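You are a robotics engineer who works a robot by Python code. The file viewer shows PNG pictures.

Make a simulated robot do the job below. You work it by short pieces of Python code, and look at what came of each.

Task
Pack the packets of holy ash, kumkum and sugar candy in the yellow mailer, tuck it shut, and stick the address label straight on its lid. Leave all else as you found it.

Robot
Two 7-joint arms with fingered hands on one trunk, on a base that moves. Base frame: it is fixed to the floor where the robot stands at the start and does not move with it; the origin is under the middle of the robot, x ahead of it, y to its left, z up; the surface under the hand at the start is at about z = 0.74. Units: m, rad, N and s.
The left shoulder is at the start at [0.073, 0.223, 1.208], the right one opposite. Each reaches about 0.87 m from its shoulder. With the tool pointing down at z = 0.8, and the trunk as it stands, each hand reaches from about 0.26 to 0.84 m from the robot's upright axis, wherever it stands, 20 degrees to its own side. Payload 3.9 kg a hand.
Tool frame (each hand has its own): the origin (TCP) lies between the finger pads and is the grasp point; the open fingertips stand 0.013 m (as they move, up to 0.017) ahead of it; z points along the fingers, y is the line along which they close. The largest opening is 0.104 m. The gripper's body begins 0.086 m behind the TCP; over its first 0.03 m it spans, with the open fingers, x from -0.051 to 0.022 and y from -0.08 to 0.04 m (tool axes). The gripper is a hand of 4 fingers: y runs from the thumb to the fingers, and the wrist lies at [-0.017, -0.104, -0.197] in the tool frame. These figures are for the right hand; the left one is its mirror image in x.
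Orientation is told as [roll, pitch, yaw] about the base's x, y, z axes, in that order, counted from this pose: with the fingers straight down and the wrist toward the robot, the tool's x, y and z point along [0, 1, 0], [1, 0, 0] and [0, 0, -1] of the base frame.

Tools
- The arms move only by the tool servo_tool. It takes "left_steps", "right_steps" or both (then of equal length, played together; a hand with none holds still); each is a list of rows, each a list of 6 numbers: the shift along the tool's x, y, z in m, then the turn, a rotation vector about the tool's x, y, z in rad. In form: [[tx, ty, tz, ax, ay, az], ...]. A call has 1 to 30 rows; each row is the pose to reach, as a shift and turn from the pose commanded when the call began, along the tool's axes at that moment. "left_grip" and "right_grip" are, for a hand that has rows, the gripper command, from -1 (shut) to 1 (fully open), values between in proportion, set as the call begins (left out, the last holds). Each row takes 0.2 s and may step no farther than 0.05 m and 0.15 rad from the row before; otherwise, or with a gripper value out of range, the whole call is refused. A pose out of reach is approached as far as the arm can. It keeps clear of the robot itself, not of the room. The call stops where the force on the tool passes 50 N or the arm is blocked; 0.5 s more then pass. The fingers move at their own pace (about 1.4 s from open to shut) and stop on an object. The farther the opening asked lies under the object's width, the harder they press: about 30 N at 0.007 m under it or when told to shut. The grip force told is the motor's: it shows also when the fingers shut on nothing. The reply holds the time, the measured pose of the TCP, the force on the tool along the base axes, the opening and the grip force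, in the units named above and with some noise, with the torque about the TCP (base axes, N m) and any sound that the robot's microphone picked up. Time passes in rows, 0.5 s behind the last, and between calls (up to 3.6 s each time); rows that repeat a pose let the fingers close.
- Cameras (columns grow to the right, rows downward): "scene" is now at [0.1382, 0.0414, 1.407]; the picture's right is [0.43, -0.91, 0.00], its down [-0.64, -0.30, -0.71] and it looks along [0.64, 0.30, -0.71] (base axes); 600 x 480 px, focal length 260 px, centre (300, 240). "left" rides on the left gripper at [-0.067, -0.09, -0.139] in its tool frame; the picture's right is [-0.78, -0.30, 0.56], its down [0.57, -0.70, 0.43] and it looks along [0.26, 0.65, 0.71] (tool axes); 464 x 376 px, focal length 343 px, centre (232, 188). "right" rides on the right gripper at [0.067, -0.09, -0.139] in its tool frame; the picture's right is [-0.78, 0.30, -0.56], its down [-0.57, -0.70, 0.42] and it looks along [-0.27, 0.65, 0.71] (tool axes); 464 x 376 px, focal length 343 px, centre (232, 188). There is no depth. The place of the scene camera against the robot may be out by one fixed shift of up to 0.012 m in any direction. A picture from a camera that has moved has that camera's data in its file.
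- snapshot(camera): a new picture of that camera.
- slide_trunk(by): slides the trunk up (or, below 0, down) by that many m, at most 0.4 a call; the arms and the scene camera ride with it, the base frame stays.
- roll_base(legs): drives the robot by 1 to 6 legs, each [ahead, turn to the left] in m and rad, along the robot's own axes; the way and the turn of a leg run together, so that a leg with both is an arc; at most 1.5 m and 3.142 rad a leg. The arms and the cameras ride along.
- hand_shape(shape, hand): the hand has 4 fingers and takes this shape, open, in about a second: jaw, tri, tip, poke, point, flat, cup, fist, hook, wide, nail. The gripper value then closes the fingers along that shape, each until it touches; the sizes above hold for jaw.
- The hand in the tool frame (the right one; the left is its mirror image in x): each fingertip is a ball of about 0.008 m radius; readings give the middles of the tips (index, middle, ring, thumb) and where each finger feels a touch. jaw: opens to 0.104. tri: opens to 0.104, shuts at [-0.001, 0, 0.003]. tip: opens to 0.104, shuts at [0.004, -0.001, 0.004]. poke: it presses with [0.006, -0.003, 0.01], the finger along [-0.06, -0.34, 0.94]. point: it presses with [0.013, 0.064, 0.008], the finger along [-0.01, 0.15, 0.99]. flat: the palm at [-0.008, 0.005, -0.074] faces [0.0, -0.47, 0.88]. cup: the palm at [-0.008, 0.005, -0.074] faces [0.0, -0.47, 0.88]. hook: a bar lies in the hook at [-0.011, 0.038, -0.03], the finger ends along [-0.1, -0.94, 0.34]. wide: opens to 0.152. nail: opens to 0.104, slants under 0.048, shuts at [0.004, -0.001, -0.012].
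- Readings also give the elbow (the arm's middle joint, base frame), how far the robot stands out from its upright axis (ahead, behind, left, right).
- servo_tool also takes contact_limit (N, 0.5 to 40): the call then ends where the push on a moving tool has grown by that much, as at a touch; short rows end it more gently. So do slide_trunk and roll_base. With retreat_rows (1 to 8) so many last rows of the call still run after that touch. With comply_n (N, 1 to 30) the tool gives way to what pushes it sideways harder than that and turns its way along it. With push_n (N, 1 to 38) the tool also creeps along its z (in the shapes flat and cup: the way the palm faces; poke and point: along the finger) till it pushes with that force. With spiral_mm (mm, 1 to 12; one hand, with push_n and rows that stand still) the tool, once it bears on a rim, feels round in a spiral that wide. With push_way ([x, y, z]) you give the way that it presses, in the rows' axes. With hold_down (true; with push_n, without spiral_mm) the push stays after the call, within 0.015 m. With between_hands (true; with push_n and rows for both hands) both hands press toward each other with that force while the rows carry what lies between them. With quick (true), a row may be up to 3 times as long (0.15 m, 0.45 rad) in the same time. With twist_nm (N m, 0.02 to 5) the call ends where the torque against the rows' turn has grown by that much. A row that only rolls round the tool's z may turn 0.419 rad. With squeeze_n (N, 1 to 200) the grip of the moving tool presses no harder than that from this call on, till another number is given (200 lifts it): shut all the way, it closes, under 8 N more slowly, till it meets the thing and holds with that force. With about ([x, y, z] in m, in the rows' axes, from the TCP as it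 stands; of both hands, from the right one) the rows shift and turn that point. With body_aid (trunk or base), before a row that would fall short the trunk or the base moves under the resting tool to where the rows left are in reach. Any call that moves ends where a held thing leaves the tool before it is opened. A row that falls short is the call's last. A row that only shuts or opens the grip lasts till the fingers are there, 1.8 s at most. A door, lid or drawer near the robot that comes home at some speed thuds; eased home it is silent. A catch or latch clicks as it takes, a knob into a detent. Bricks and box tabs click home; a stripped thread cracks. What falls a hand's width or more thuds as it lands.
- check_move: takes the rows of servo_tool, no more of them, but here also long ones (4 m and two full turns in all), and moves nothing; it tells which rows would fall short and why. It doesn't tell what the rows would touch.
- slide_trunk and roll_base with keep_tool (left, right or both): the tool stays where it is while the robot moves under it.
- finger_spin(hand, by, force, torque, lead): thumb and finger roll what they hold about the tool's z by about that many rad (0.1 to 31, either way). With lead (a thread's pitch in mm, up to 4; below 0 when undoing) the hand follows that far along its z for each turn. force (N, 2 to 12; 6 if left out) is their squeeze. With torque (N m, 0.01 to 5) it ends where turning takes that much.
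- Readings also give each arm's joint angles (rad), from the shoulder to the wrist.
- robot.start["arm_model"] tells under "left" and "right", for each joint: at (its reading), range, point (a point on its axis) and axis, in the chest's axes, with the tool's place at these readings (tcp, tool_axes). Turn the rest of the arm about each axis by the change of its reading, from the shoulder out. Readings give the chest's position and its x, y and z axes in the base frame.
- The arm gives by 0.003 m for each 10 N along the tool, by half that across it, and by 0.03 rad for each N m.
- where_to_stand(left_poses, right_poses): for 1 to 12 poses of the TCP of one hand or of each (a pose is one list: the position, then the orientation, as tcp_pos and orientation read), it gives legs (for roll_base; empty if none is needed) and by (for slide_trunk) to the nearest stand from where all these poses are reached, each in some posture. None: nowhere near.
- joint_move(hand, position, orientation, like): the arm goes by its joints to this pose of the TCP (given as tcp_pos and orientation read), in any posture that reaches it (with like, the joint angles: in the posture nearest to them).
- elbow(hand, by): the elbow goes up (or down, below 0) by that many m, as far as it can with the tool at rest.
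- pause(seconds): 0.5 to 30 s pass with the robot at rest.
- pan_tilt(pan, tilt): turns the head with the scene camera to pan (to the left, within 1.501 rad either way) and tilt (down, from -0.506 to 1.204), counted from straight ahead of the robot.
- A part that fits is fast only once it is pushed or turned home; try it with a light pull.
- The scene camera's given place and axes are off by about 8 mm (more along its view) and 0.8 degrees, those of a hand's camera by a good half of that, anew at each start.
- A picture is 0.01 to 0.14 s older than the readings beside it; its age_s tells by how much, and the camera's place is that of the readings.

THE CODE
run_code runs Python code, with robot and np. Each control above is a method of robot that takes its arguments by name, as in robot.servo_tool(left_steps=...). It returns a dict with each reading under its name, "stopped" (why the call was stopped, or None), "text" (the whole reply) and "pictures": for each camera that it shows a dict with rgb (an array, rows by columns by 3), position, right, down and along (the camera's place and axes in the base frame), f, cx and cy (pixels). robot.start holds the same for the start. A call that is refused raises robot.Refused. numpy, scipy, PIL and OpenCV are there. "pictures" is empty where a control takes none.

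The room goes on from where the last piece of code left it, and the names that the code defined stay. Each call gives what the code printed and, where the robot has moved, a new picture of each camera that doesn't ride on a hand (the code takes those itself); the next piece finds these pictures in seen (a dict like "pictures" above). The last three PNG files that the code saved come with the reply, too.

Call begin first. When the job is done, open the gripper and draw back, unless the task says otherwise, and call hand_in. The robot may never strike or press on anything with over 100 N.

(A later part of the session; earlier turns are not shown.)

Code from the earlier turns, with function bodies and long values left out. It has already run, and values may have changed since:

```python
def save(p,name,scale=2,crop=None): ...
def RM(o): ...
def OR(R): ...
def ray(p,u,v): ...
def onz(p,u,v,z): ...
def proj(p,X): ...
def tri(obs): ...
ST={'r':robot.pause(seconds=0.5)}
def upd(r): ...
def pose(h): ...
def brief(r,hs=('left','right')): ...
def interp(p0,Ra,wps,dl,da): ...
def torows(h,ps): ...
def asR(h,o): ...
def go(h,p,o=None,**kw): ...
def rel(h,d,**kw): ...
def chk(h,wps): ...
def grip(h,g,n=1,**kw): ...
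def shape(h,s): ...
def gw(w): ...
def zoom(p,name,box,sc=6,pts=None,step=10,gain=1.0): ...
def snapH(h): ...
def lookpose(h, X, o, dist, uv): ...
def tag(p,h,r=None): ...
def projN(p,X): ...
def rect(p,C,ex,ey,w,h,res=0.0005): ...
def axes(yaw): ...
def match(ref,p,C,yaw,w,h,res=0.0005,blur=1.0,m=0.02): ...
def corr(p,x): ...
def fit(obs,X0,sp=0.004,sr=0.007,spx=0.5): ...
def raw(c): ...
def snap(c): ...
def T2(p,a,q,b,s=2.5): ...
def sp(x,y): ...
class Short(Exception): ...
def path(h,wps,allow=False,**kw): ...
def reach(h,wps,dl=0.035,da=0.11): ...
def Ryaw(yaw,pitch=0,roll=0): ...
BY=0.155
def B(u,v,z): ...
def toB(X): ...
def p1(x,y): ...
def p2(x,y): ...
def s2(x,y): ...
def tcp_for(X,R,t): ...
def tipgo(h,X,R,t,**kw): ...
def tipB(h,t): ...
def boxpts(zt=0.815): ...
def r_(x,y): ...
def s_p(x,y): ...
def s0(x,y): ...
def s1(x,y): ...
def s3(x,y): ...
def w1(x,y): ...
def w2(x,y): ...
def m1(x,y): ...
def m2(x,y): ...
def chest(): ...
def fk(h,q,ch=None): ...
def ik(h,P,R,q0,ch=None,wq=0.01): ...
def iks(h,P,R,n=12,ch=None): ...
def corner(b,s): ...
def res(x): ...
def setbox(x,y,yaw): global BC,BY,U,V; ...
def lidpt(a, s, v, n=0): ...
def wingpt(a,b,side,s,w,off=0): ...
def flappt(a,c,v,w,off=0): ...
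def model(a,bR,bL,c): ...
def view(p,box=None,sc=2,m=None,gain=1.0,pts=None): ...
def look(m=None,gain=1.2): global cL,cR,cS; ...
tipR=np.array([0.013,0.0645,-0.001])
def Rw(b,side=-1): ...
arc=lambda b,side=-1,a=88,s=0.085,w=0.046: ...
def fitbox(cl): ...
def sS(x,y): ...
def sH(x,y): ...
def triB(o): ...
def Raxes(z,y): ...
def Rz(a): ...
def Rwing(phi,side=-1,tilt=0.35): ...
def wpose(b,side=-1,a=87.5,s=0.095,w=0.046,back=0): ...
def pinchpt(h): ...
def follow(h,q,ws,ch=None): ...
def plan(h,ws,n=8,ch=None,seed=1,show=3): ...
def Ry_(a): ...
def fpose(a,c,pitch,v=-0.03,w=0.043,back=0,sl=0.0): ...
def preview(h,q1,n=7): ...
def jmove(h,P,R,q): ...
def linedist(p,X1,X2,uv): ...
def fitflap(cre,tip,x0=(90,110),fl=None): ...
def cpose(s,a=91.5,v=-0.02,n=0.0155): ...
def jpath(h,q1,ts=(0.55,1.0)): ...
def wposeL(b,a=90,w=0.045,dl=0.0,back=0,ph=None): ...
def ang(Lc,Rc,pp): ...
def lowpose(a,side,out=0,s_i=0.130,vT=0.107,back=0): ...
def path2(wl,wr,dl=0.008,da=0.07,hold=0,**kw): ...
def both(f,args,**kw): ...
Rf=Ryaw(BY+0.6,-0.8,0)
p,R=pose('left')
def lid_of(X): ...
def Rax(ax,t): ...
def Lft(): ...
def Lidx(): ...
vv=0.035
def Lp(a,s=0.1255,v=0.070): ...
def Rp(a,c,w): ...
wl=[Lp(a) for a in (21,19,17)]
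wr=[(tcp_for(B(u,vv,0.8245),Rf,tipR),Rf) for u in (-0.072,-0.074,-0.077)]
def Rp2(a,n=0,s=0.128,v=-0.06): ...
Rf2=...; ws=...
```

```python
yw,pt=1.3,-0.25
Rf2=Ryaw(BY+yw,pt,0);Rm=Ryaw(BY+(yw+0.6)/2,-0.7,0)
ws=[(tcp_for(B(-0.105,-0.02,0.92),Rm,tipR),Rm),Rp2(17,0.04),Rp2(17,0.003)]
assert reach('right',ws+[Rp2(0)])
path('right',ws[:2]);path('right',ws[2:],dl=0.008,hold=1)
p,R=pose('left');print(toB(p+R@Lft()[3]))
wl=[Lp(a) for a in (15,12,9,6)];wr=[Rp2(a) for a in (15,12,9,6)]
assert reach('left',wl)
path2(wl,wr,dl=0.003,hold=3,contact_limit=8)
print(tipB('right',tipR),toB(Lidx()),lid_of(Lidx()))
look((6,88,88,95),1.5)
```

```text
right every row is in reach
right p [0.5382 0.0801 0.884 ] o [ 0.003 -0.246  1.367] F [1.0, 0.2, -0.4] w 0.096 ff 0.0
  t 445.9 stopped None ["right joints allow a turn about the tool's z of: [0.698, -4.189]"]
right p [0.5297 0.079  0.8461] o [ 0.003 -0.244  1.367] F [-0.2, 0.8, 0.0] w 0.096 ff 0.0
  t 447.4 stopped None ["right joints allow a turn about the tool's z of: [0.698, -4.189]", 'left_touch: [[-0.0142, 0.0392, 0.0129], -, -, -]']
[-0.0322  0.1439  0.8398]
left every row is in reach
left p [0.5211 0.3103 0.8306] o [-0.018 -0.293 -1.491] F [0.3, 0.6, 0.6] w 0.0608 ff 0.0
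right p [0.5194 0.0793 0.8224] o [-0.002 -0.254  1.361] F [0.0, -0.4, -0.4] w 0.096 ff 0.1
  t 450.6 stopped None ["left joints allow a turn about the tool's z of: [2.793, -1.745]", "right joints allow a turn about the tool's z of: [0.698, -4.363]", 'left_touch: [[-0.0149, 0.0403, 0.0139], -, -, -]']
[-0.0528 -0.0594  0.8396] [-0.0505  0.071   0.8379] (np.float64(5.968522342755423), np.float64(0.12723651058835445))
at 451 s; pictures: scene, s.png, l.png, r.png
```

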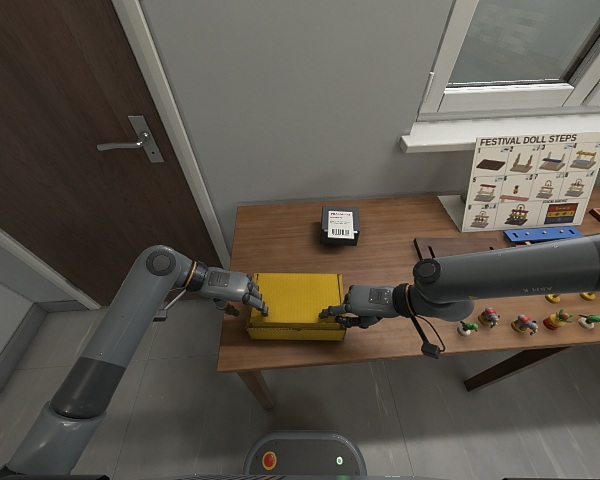

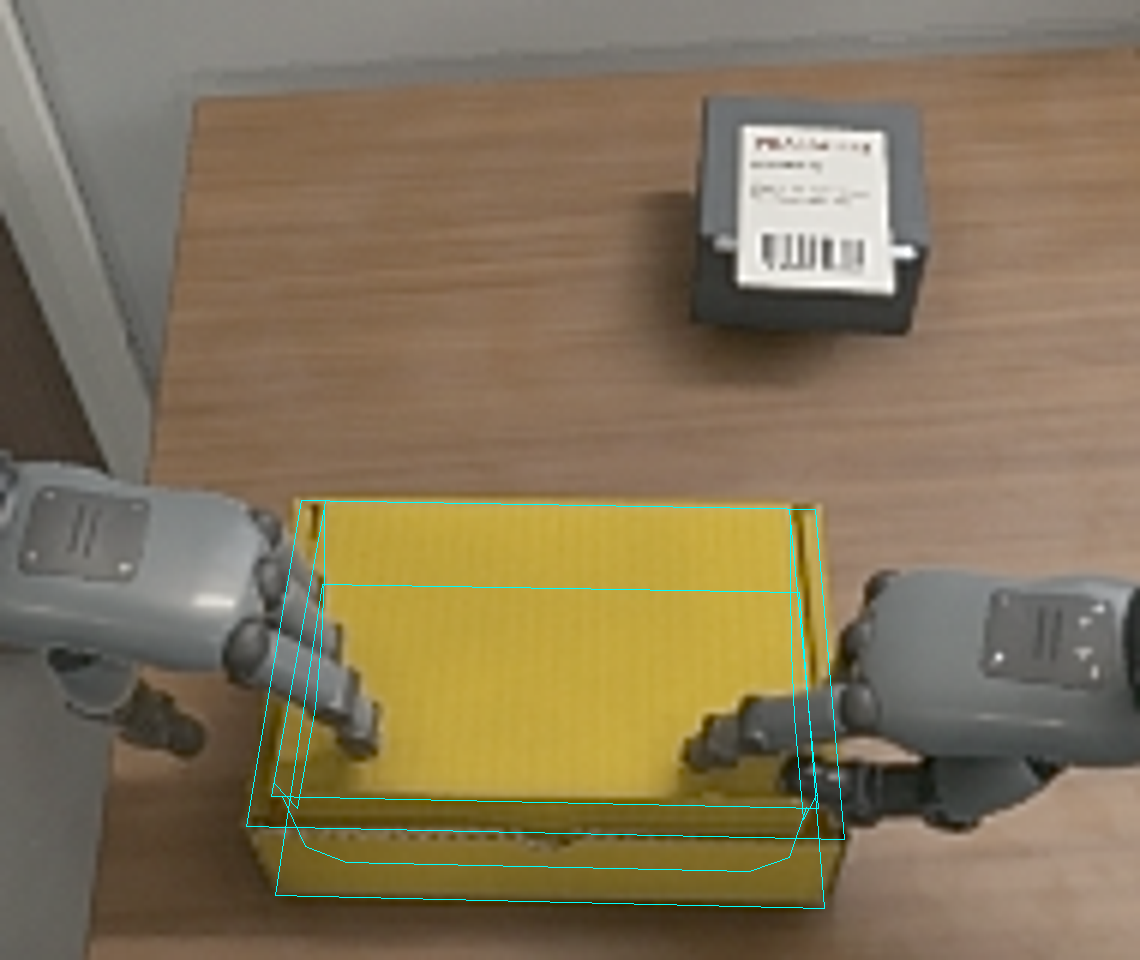

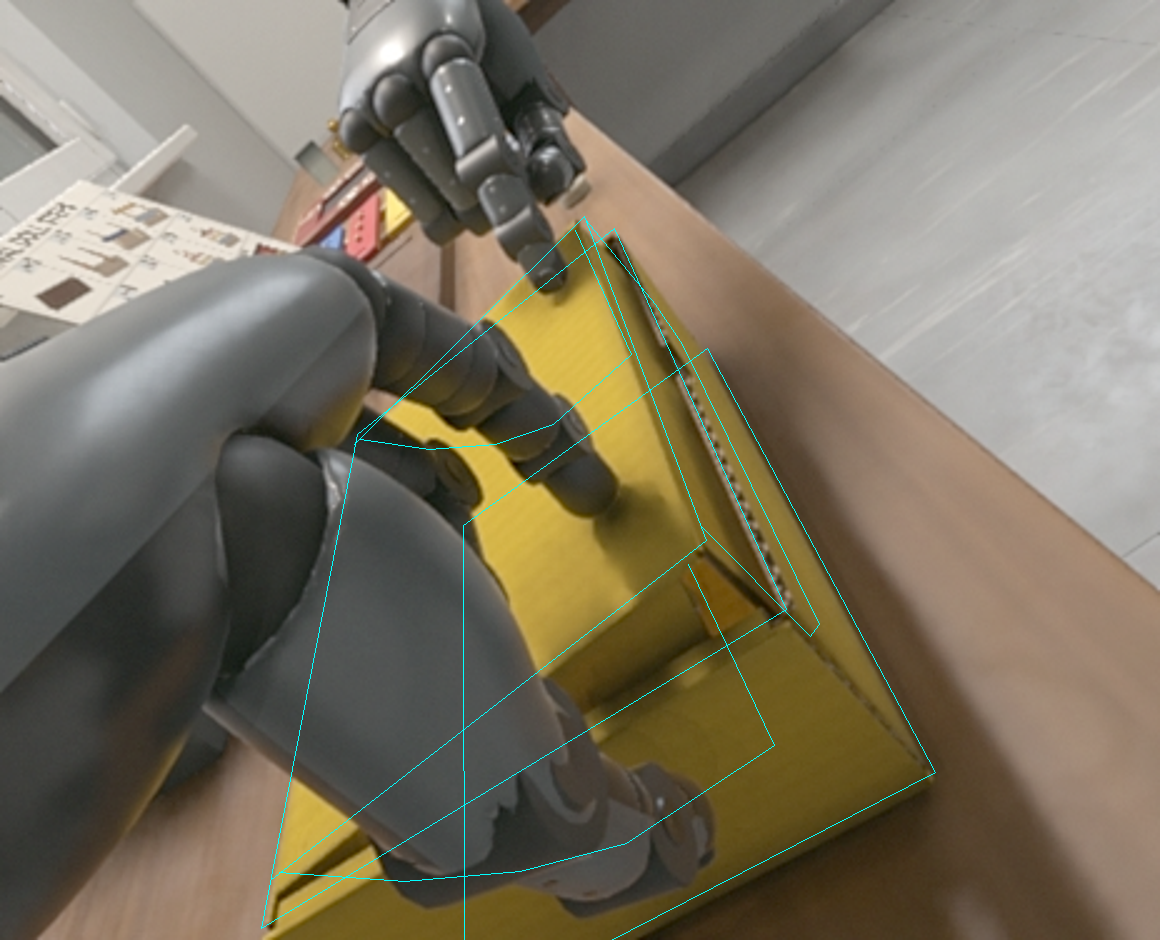

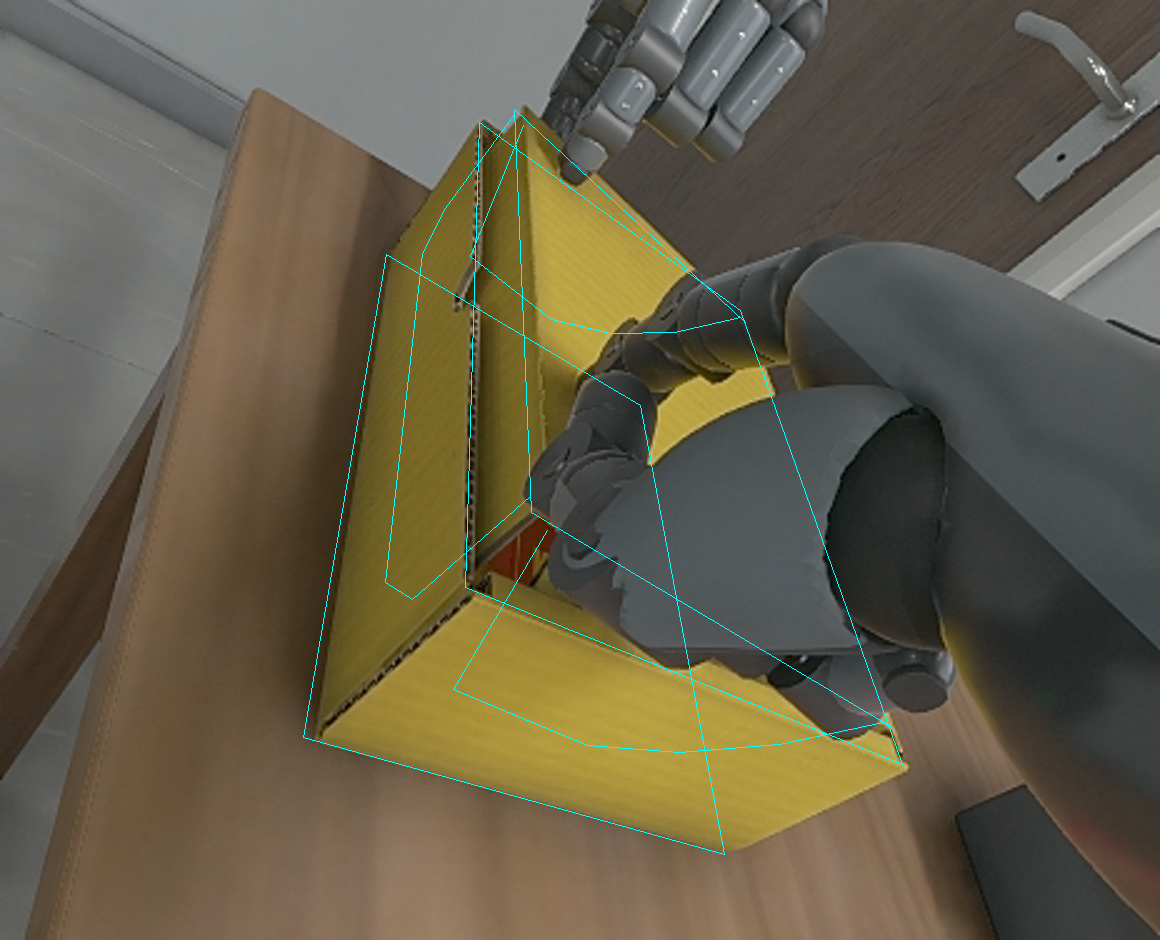

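```python
for a in (3,1,0):
    r=path2([Lp(a)],[Rp2(a,-0.0015)],dl=0.0015,hold=3,contact_limit=6)
    print(a,tipB('right',tipR),toB(Lidx()),[l for l in r['text'].split('\n') if 'sound' in l.lower() or 'click' in l.lower()])
    if r['stopped']: break
look((0,88,88,90),1.5)
```

```text
left p [0.5235 0.3079 0.8251] o [-0.017 -0.282 -1.502] F [-1.0, 1.1, 0.3] w 0.0603 ff 0.1
right p [0.52   0.0787 0.8125] o [-0.002 -0.255  1.361] F [-0.2, 1.2, 0.9] w 0.096 ff 0.0
  t 453.1 stopped None ["left joints allow a turn about the tool's z of: [2.793, -1.745]", "right joints allow a turn about the tool's z of: [0.698, -4.363]", 'right_touch: [[0.0135, 0.0609, 0.0062], -, -, -]']
3 [-0.0522 -0.0601  0.8297] [-0.0486  0.0685  0.832 ] []
left p [0.5191 0.3076 0.82  ] o [-0.018 -0.29  -1.494] F [-0.1, -0.5, 0.8] w 0.0603 ff 0.0
right p [0.5187 0.0786 0.8074] o [-0.003 -0.248  1.369] F [0.0, -1.8, 0.3] w 0.0001 ff 0.0
  t 454.8 stopped None ["left joints allow a turn about the tool's z of: [2.793, -1.745]", "right joints allow a turn about the tool's z of: [0.698, -4.363]", 'right_touch: [[0.0124, 0.0611, 0.0064], -, -, -]']
1 [-0.054  -0.0599  0.8242] [-0.0527  0.0685  0.8272] []
left p [0.5201 0.3096 0.8185] o [-0.017 -0.282 -1.493] F [-0.3, 0.1, -0.2] w 0.0603 ff 0.0
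right p [0.5186 0.0794 0.8062] o [ 0.006 -0.248  1.361] F [-0.5, 0.3, 0.7] w 0.0962 ff 0.1
  t 456.1 stopped None ["left joints allow a turn about the tool's z of: [2.793, -1.745]", "right joints allow a turn about the tool's z of: [0.698, -4.363]", 'right_touch: [[0.0129, 0.0614, 0.0065], -, -, -]']
0 [-0.0536 -0.0592  0.8231] [-0.0516  0.0703  0.8254] []
at 456 s; pictures: scene, s.png, l.png, r.png
```

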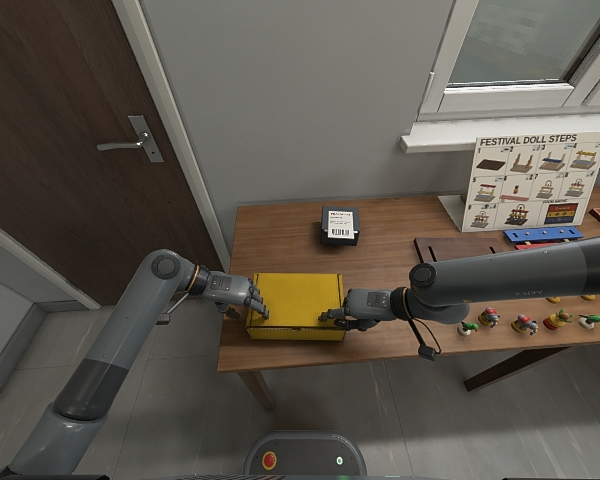

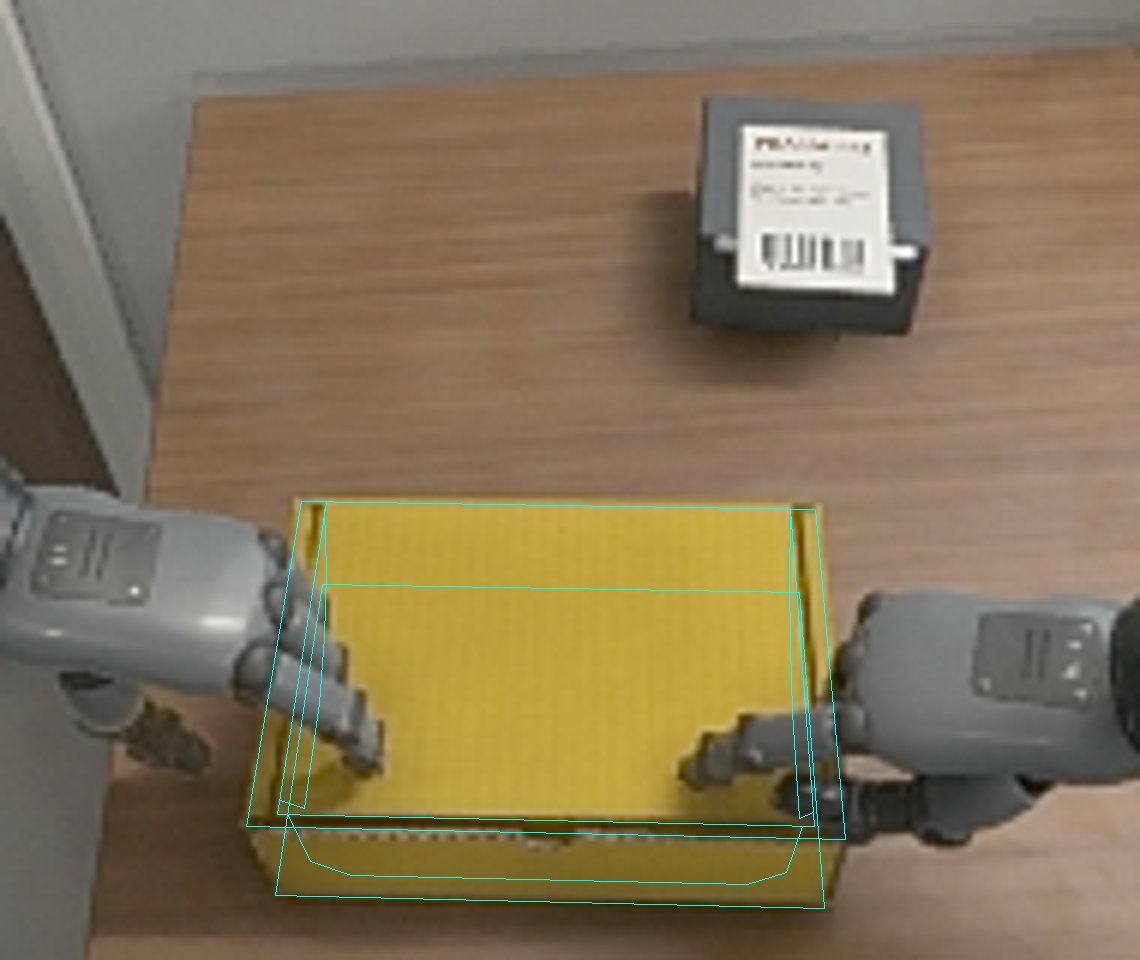

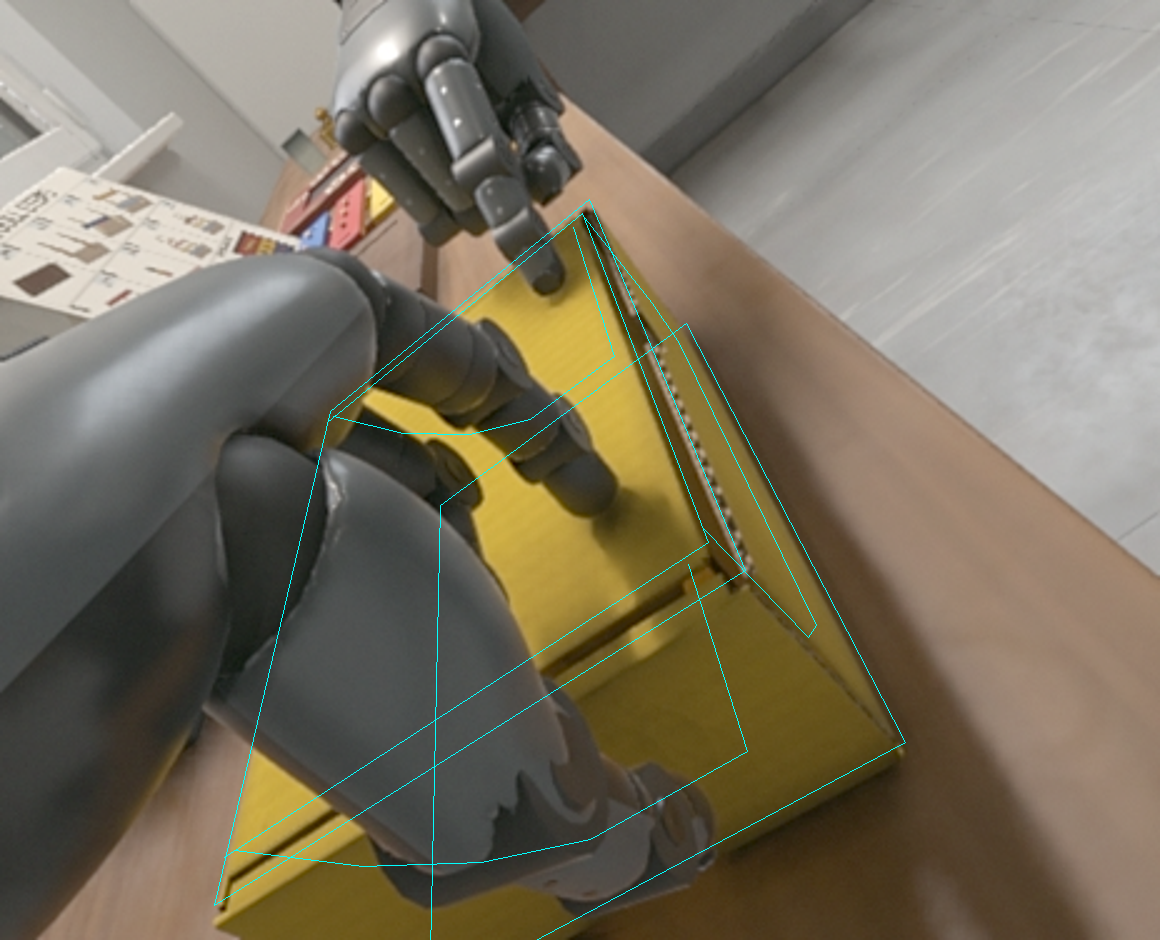

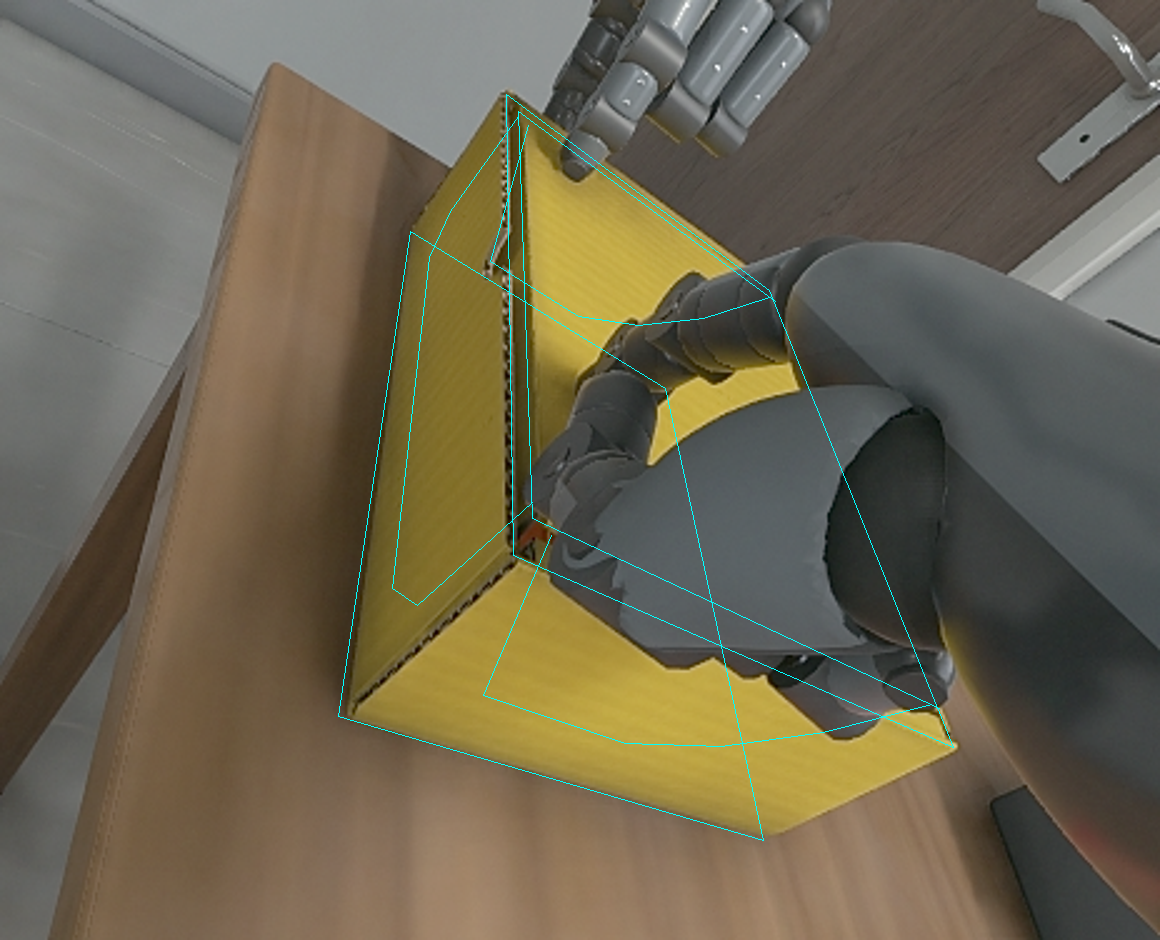

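```python
for a in (-0.5,-1,-1.5,-2,-2.5):
    r=path2([Lp(a)],[Rp2(a,-0.0015)],dl=0.0015,hold=4,contact_limit=6)
    print(a,tipB('right',tipR),toB(Lidx()),[l for l in r['text'].split('\n') if 'sound' in l.lower() or 'click' in l.lower()])
    if r['stopped'] or r['right_contact_force'][2]+r['left_contact_force'][2]>4: break
look(None,1.5)
```

```text
left p [0.5202 0.3103 0.8156] o [-0.017 -0.289 -1.493] F [0.8, -0.7, 0.1] w 0.0603 ff 0.0
right p [0.5196 0.0779 0.8062] o [-0.003 -0.251  1.363] F [0.6, 1.6, 0.5] w 0.0962 ff 0.0
  t 457.6 stopped None ["left joints allow a turn about the tool's z of: [2.793, -1.745]", "right joints allow a turn about the tool's z of: [0.698, -4.363]", 'right_touch: [[0.0129, 0.0615, 0.0068], -, -, -]']
-0.5 [-0.0528 -0.0607  0.8232] [-0.0514  0.0711  0.8228] []
left p [0.5211 0.3065 0.8159] o [-0.017 -0.289 -1.493] F [0.5, -0.3, 0.7] w 0.0603 ff 0.1
right p [0.5188 0.0797 0.8032] o [-0.003 -0.251  1.363] F [-0.1, 0.2, 0.9] w 0.0001 ff 0.1
  t 459.3 stopped None ["left joints allow a turn about the tool's z of: [2.793, -1.745]", "right joints allow a turn about the tool's z of: [0.698, -4.363]", 'right_touch: [[0.0134, 0.0618, 0.0065], -, -, -]']
-1 [-0.0535 -0.0589  0.8202] [-0.0508  0.0672  0.8231] []
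left p [0.5202 0.3088 0.8142] o [-0.017 -0.289 -1.502] F [-0.1, -0.1, 0.0] w 0.0603 ff 0.1
right p [0.518  0.0788 0.8022] o [ 0.005 -0.251  1.368] F [-0.1, 0.2, 1.8] w 0.0957 ff 0.0
  t 460.9 stopped None ["left joints allow a turn about the tool's z of: [2.793, -1.745]", "right joints allow a turn about the tool's z of: [0.698, -4.363]", 'right_touch: [[0.0127, 0.06, 0.0056], -, -, -]']
-1.5 [-0.0547 -0.0598  0.8193] [-0.0519  0.0697  0.8214] []
left p [0.5202 0.3089 0.8141] o [-0.017 -0.282 -1.494] F [0.7, -0.2, -0.3] w 0.0603 ff 0.1
right p [0.5196 0.0763 0.8034] o [-0.004 -0.255  1.363] F [0.3, 0.4, 0.4] w 0.0957 ff 0.1
  t 462.0 stopped None ["left joints allow a turn about the tool's z of: [2.793, -1.745]", "right joints allow a turn about the tool's z of: [0.698, -4.363]", 'right_touch: [[0.013, 0.0614, 0.0063], -, -, -]']
-2 [-0.0529 -0.0624  0.8206] [-0.0516  0.0696  0.821 ] []
left p [0.5203 0.3083 0.8111] o [-0.016 -0.288 -1.493] F [0.4, -0.2, -0.6] w 0.0603 ff 0.1
right p [0.5172 0.0789 0.8002] o [ 0.004 -0.249  1.359] F [0.1, -1.4, 2.1] w 0.0 ff 0.0
  t 463.6 stopped None ["left joints allow a turn about the tool's z of: [2.793, -1.745]", "right joints allow a turn about the tool's z of: [0.698, -4.363]", 'right_touch: [[0.0131, 0.0621, 0.0059], -, -, -]']
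-2.5 [-0.0549 -0.0596  0.8171] [-0.0515  0.0691  0.8182] []
at 464 s; pictures: scene, s.png, l.png, r.png
```

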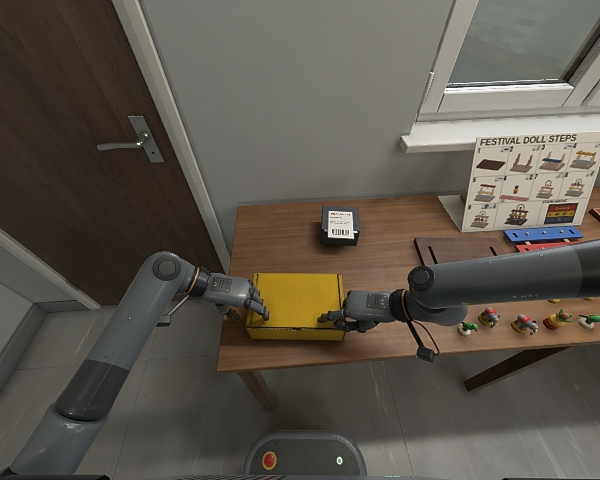

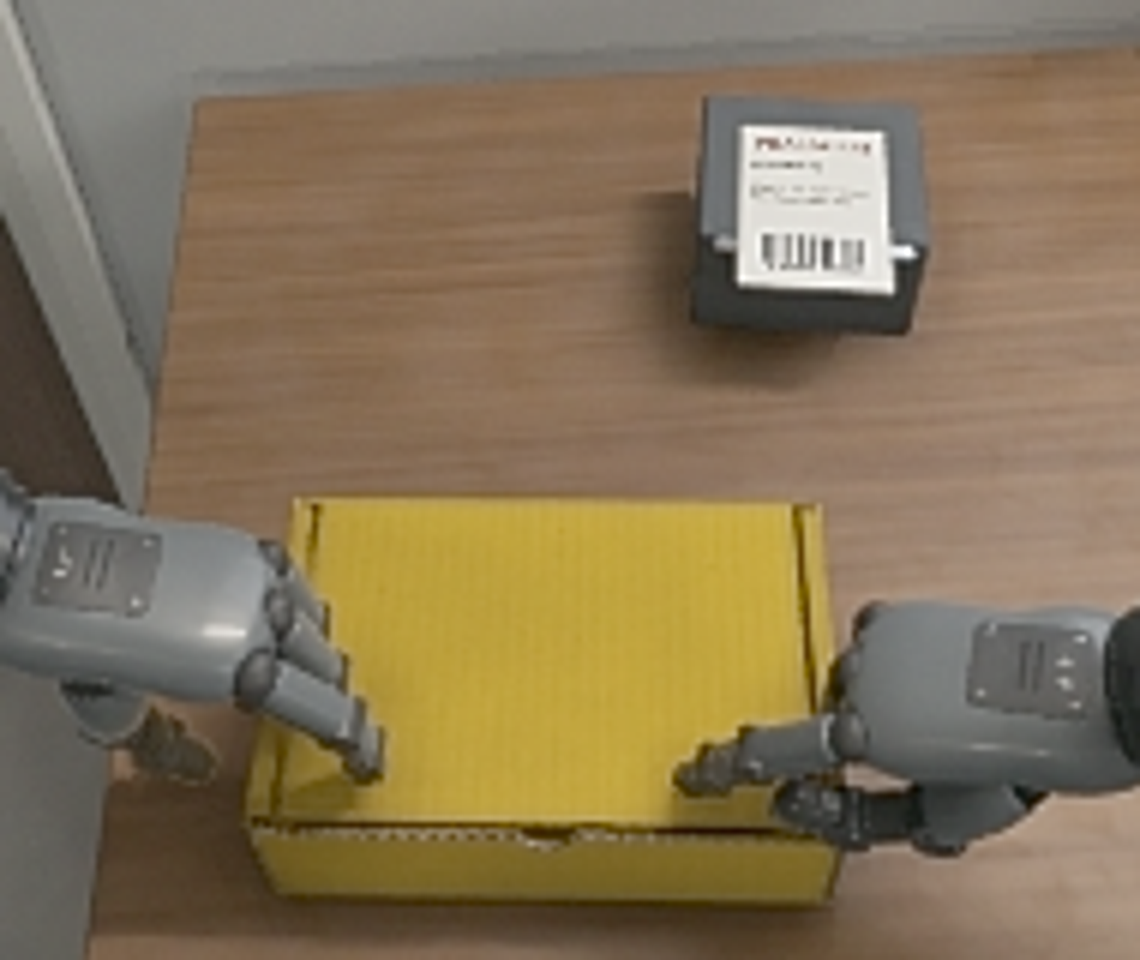

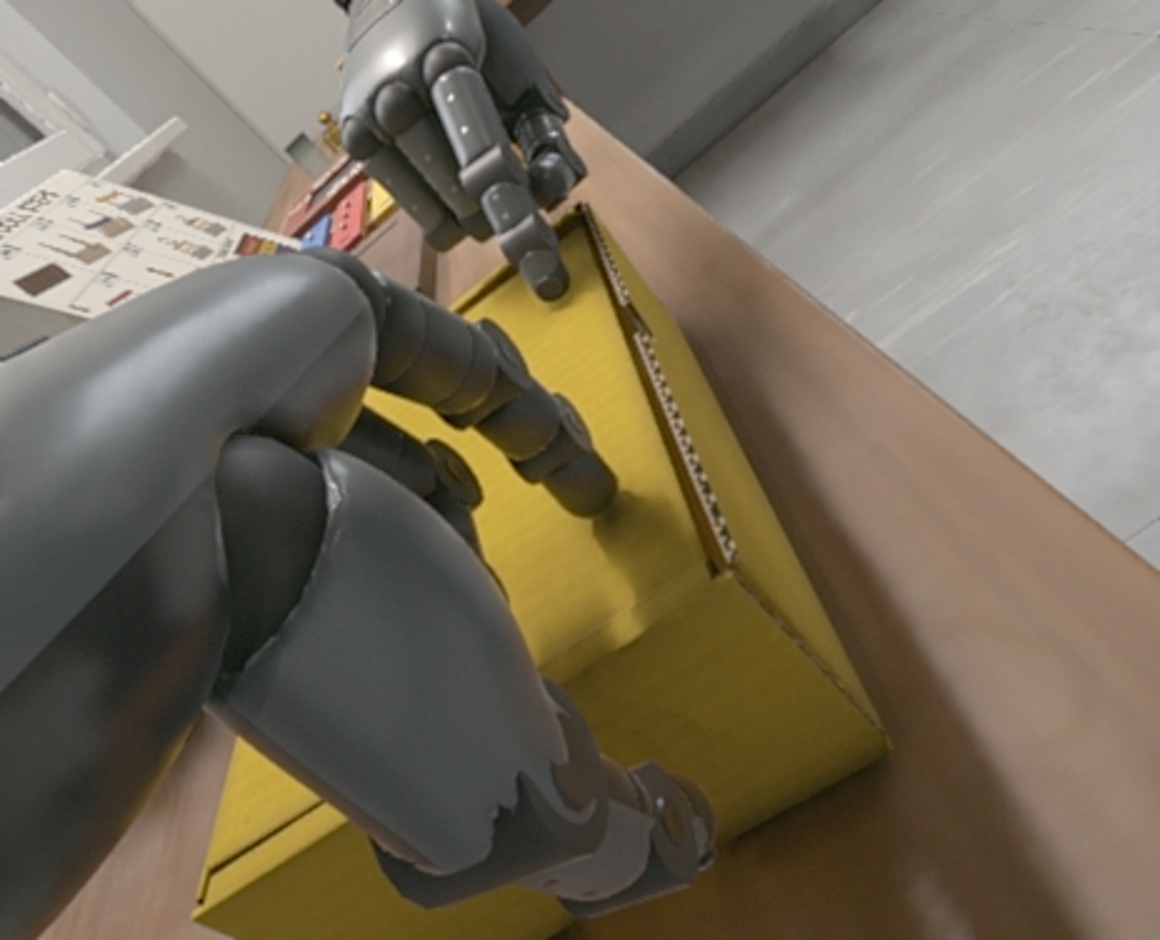

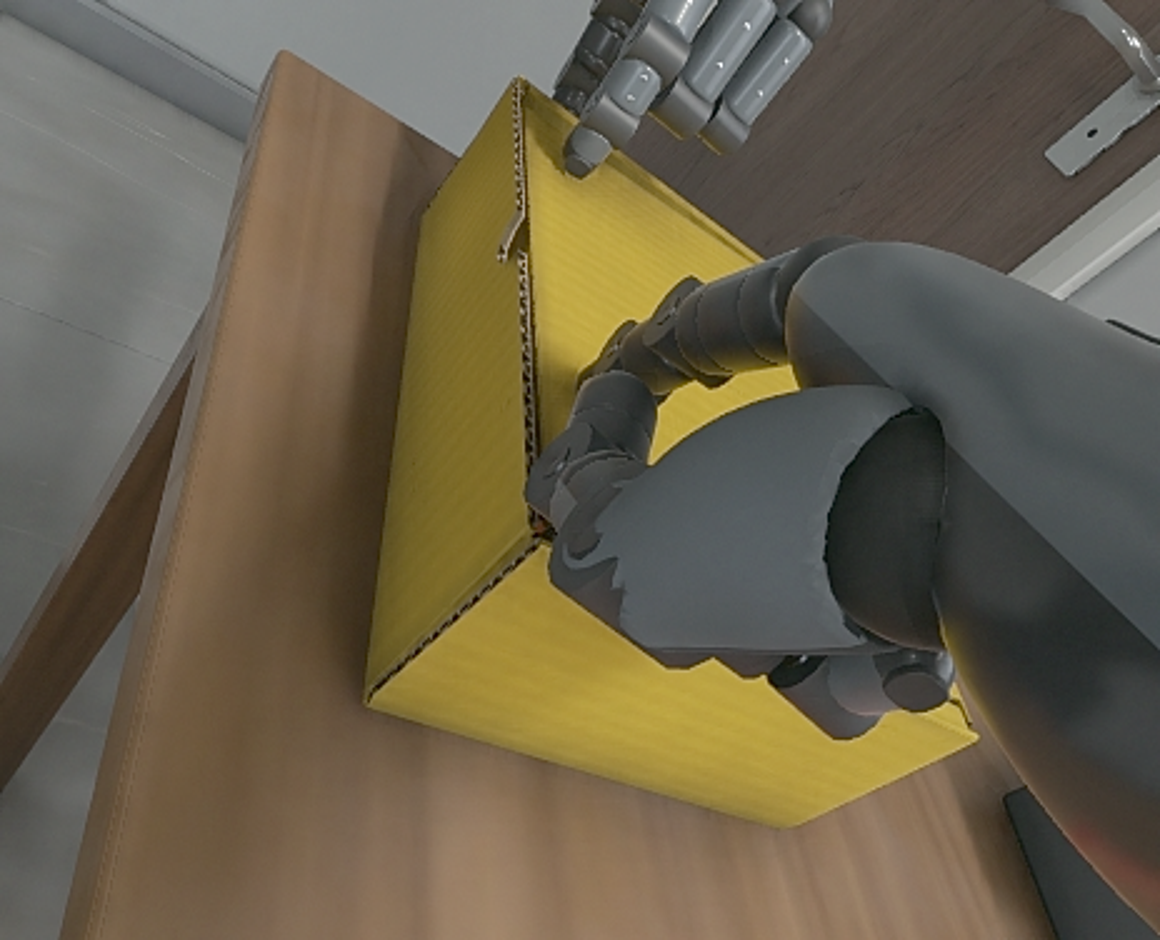

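```python
print(ST['r']['text'])
pl,Rl=pose('left');pr,Rr=pose('right')
path2([(pl+[0,0,0.012],Rl),(pl+[0,0,0.04],Rl)],[(pr+[0,0,0.012],Rr),(pr+[0,0,0.04],Rr)],dl=0.004,hold=2)
upd(robot.pause(seconds=3))
look((0,88,88,90),1.5)
```

```text
t: 463.6
left_tcp_pos: [0.5203, 0.3083, 0.8111]
left_orientation: [-0.016, -0.288, -1.493]
left_contact_force: [0.4, -0.2, -0.6]
left_mean force: [-0.14, -0.12, 0.06]
left_torque: [0.0, 0.01, 0.03]
left_grip_width: 0.0603
left_finger_force: 0.1
left_shape: tip
left_fingertips: [[-0.0104, 0.037, 0.0037], [0.0109, -0.0035, -0.0461], [0.0306, -0.0068, -0.0543], [0.0003, -0.039, 0.0032]]
left_joint angles: [-0.042, 0.494, -0.187, 2.03, 1.361, -1.47, -1.119]
left_elbow: [0.1816, 0.5104, 0.9484]
right_tcp_pos: [0.5172, 0.0789, 0.8002]
right_orientation: [0.004, -0.249, 1.359]
right_contact_force: [0.1, -1.4, 2.1]
right_mean force: [-0.01, -0.74, 1.88]
right_torque: [0.16, 0.0, 0.02]
right_grip_width: 0.0
right_finger_force: 0.0
right_shape: point
right_fingertips: [[0.0127, 0.0635, -0.0006], [-0.0115, -0.0067, -0.0559], [-0.0296, -0.01, -0.0611], [0.0189, 0.0293, -0.0263]]
right_touch: [[0.0131, 0.0621, 0.0059], -, -, -]
right_joint angles: [1.326, 1.293, -1.96, 2.185, 2.623, -0.016, -1.443]
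right_elbow: [0.4222, -0.2793, 1.2341]
left joints allow a turn about the tool's z of: [2.793, -1.745]
right joints allow a turn about the tool's z of: [0.698, -4.363]
trunk travel left (down, up): [-0.657, 0.283]
robot x, y, heading: [0.124, 0.1531, 0.085]
stands out: [0.476, 0.243, 0.428, 0.531]
chest position: [0.1211, 0.1513, 1.2052]
chest axes: [[0.9968, 0.0799, 0.0], [-0.0799, 0.9968, 0.0001], [0.0, -0.0001, 1.0]]
head pan, tilt: [-0.002, 0.85]
left p [0.5199 0.3093 0.8518] o [-0.016 -0.288 -1.493] F [0.9, -0.8, -0.2] w 0.0603 ff 0.0
right p [0.5175 0.0798 0.8386] o [ 0.003 -0.242  1.36 ] F [-0.3, 0.5, -0.3] w 0.0 ff 0.0
  t 466.5 stopped None ["left joints allow a turn about the tool's z of: [2.793, -1.92]", "right joints allow a turn about the tool's z of: [0.698, -4.363]"]
at 470 s; pictures: scene, s.png, l.png, r.png
```

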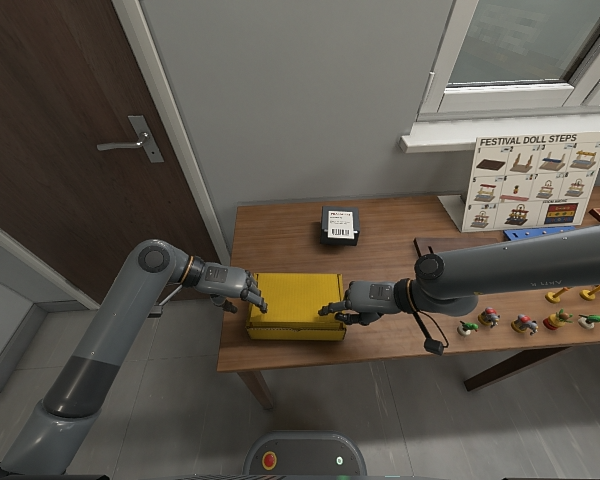

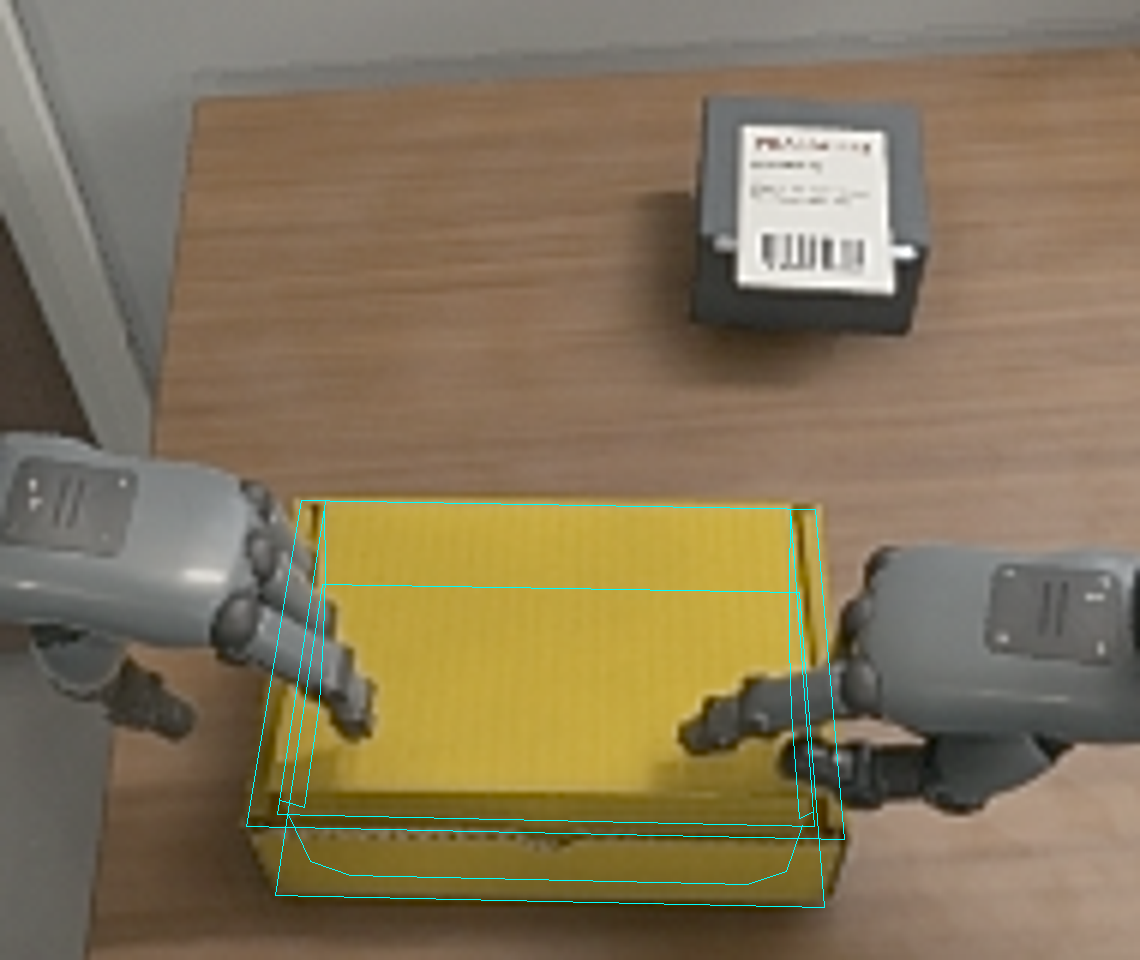

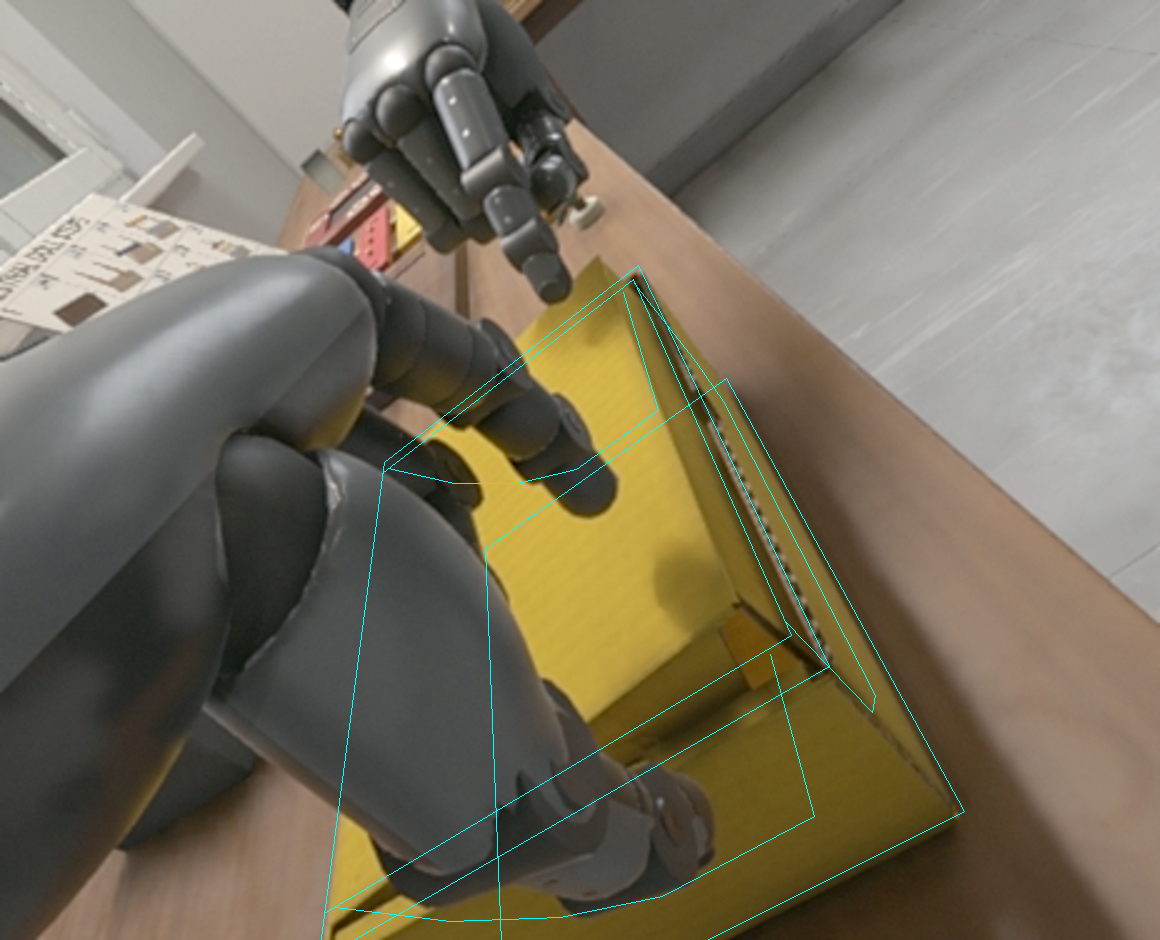

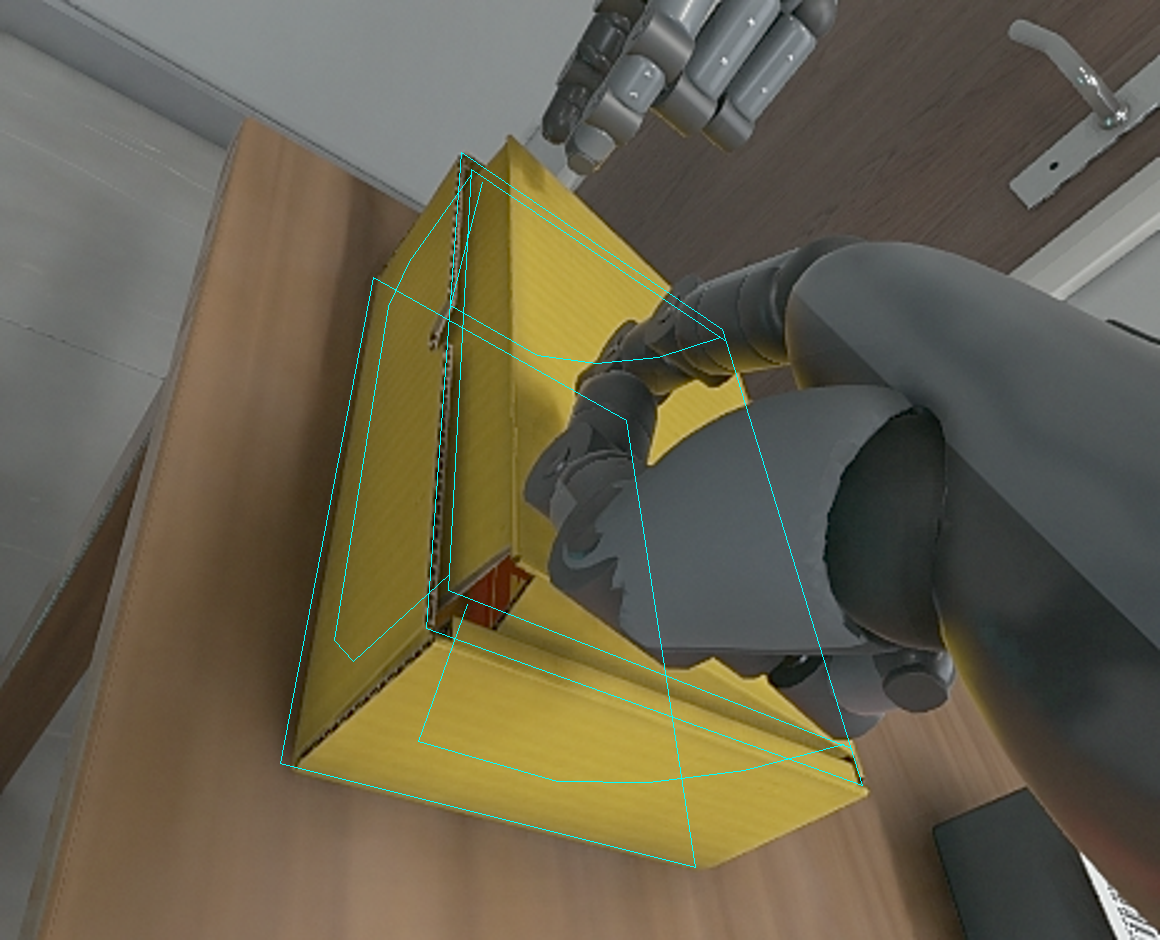

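```python
import re
def extra(r): 
    known=('t:','left','right','trunk','robot x','stands','chest','head')
    return [l for l in r['text'].split('\n') if not l.startswith(known)]
def mf(r,h):
    m=re.search(h+r'_mean force: (\[.*?\])',r['text']);return eval(m.group(1)) if m else r[h+'_contact_force']
import io,contextlib
@contextlib.contextmanager
def quiet():
    with contextlib.redirect_stdout(io.StringIO()): yield
with quiet():
    path('right',[Rp2(12,0,0.133,-0.04)],dl=0.01)
    path('right',[Rp2(a,0,0.133,-0.04) for a in (8,4,0)],dl=0.004,contact_limit=6)
for a in np.arange(-1,-7.1,-0.6):
    with quiet(): r=path('right',[Rp2(a,0,0.133,-0.04)],dl=0.002,hold=4,contact_limit=8)
    F=mf(r,'right');print(round(a,1),tipB('right',tipR),F,r.get('right_touch'),extra(r))
    if r['stopped'] or F[2]>7 or extra(r): break
look(None,1.5)
```

```text
-1.0 [-0.0578 -0.0386  0.8241] [-0.22, -0.04, 0.54] [[0.0132, 0.0606, 0.0065], None, None, None] []
-1.6 [-0.058  -0.0399  0.8195] [0.06, 0.09, 0.69] [[0.0126, 0.0609, 0.0063], None, None, None] []
-2.2 [-0.059  -0.0408  0.8199] [0.07, 0.48, 0.57] [[0.013, 0.0601, 0.0066], None, None, None] []
-2.8 [-0.0584 -0.0396  0.8167] [0.0, -0.38, 0.88] [[0.0128, 0.062, 0.0056], None, None, None] []
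-3.4 [-0.0604 -0.0393  0.8166] [0.43, -0.13, 0.92] [[0.013, 0.0609, 0.0057], None, None, None] []
-4.0 [-0.0592 -0.0411  0.8169] [-0.53, 0.03, 2.16] [[0.0123, 0.0617, 0.0054], None, None, None] []
-4.6 [-0.0589 -0.0394  0.8164] [-1.42, -1.43, 6.33] [[0.0127, 0.0622, 0.0046], None, None, None] []
-5.2 [-0.0586 -0.0406  0.8156] [-1.01, -1.56, 9.7] [[0.013, 0.0629, 0.0034], None, None, None] []
at 485 s; pictures: scene, s.png, l.png, r.png
```

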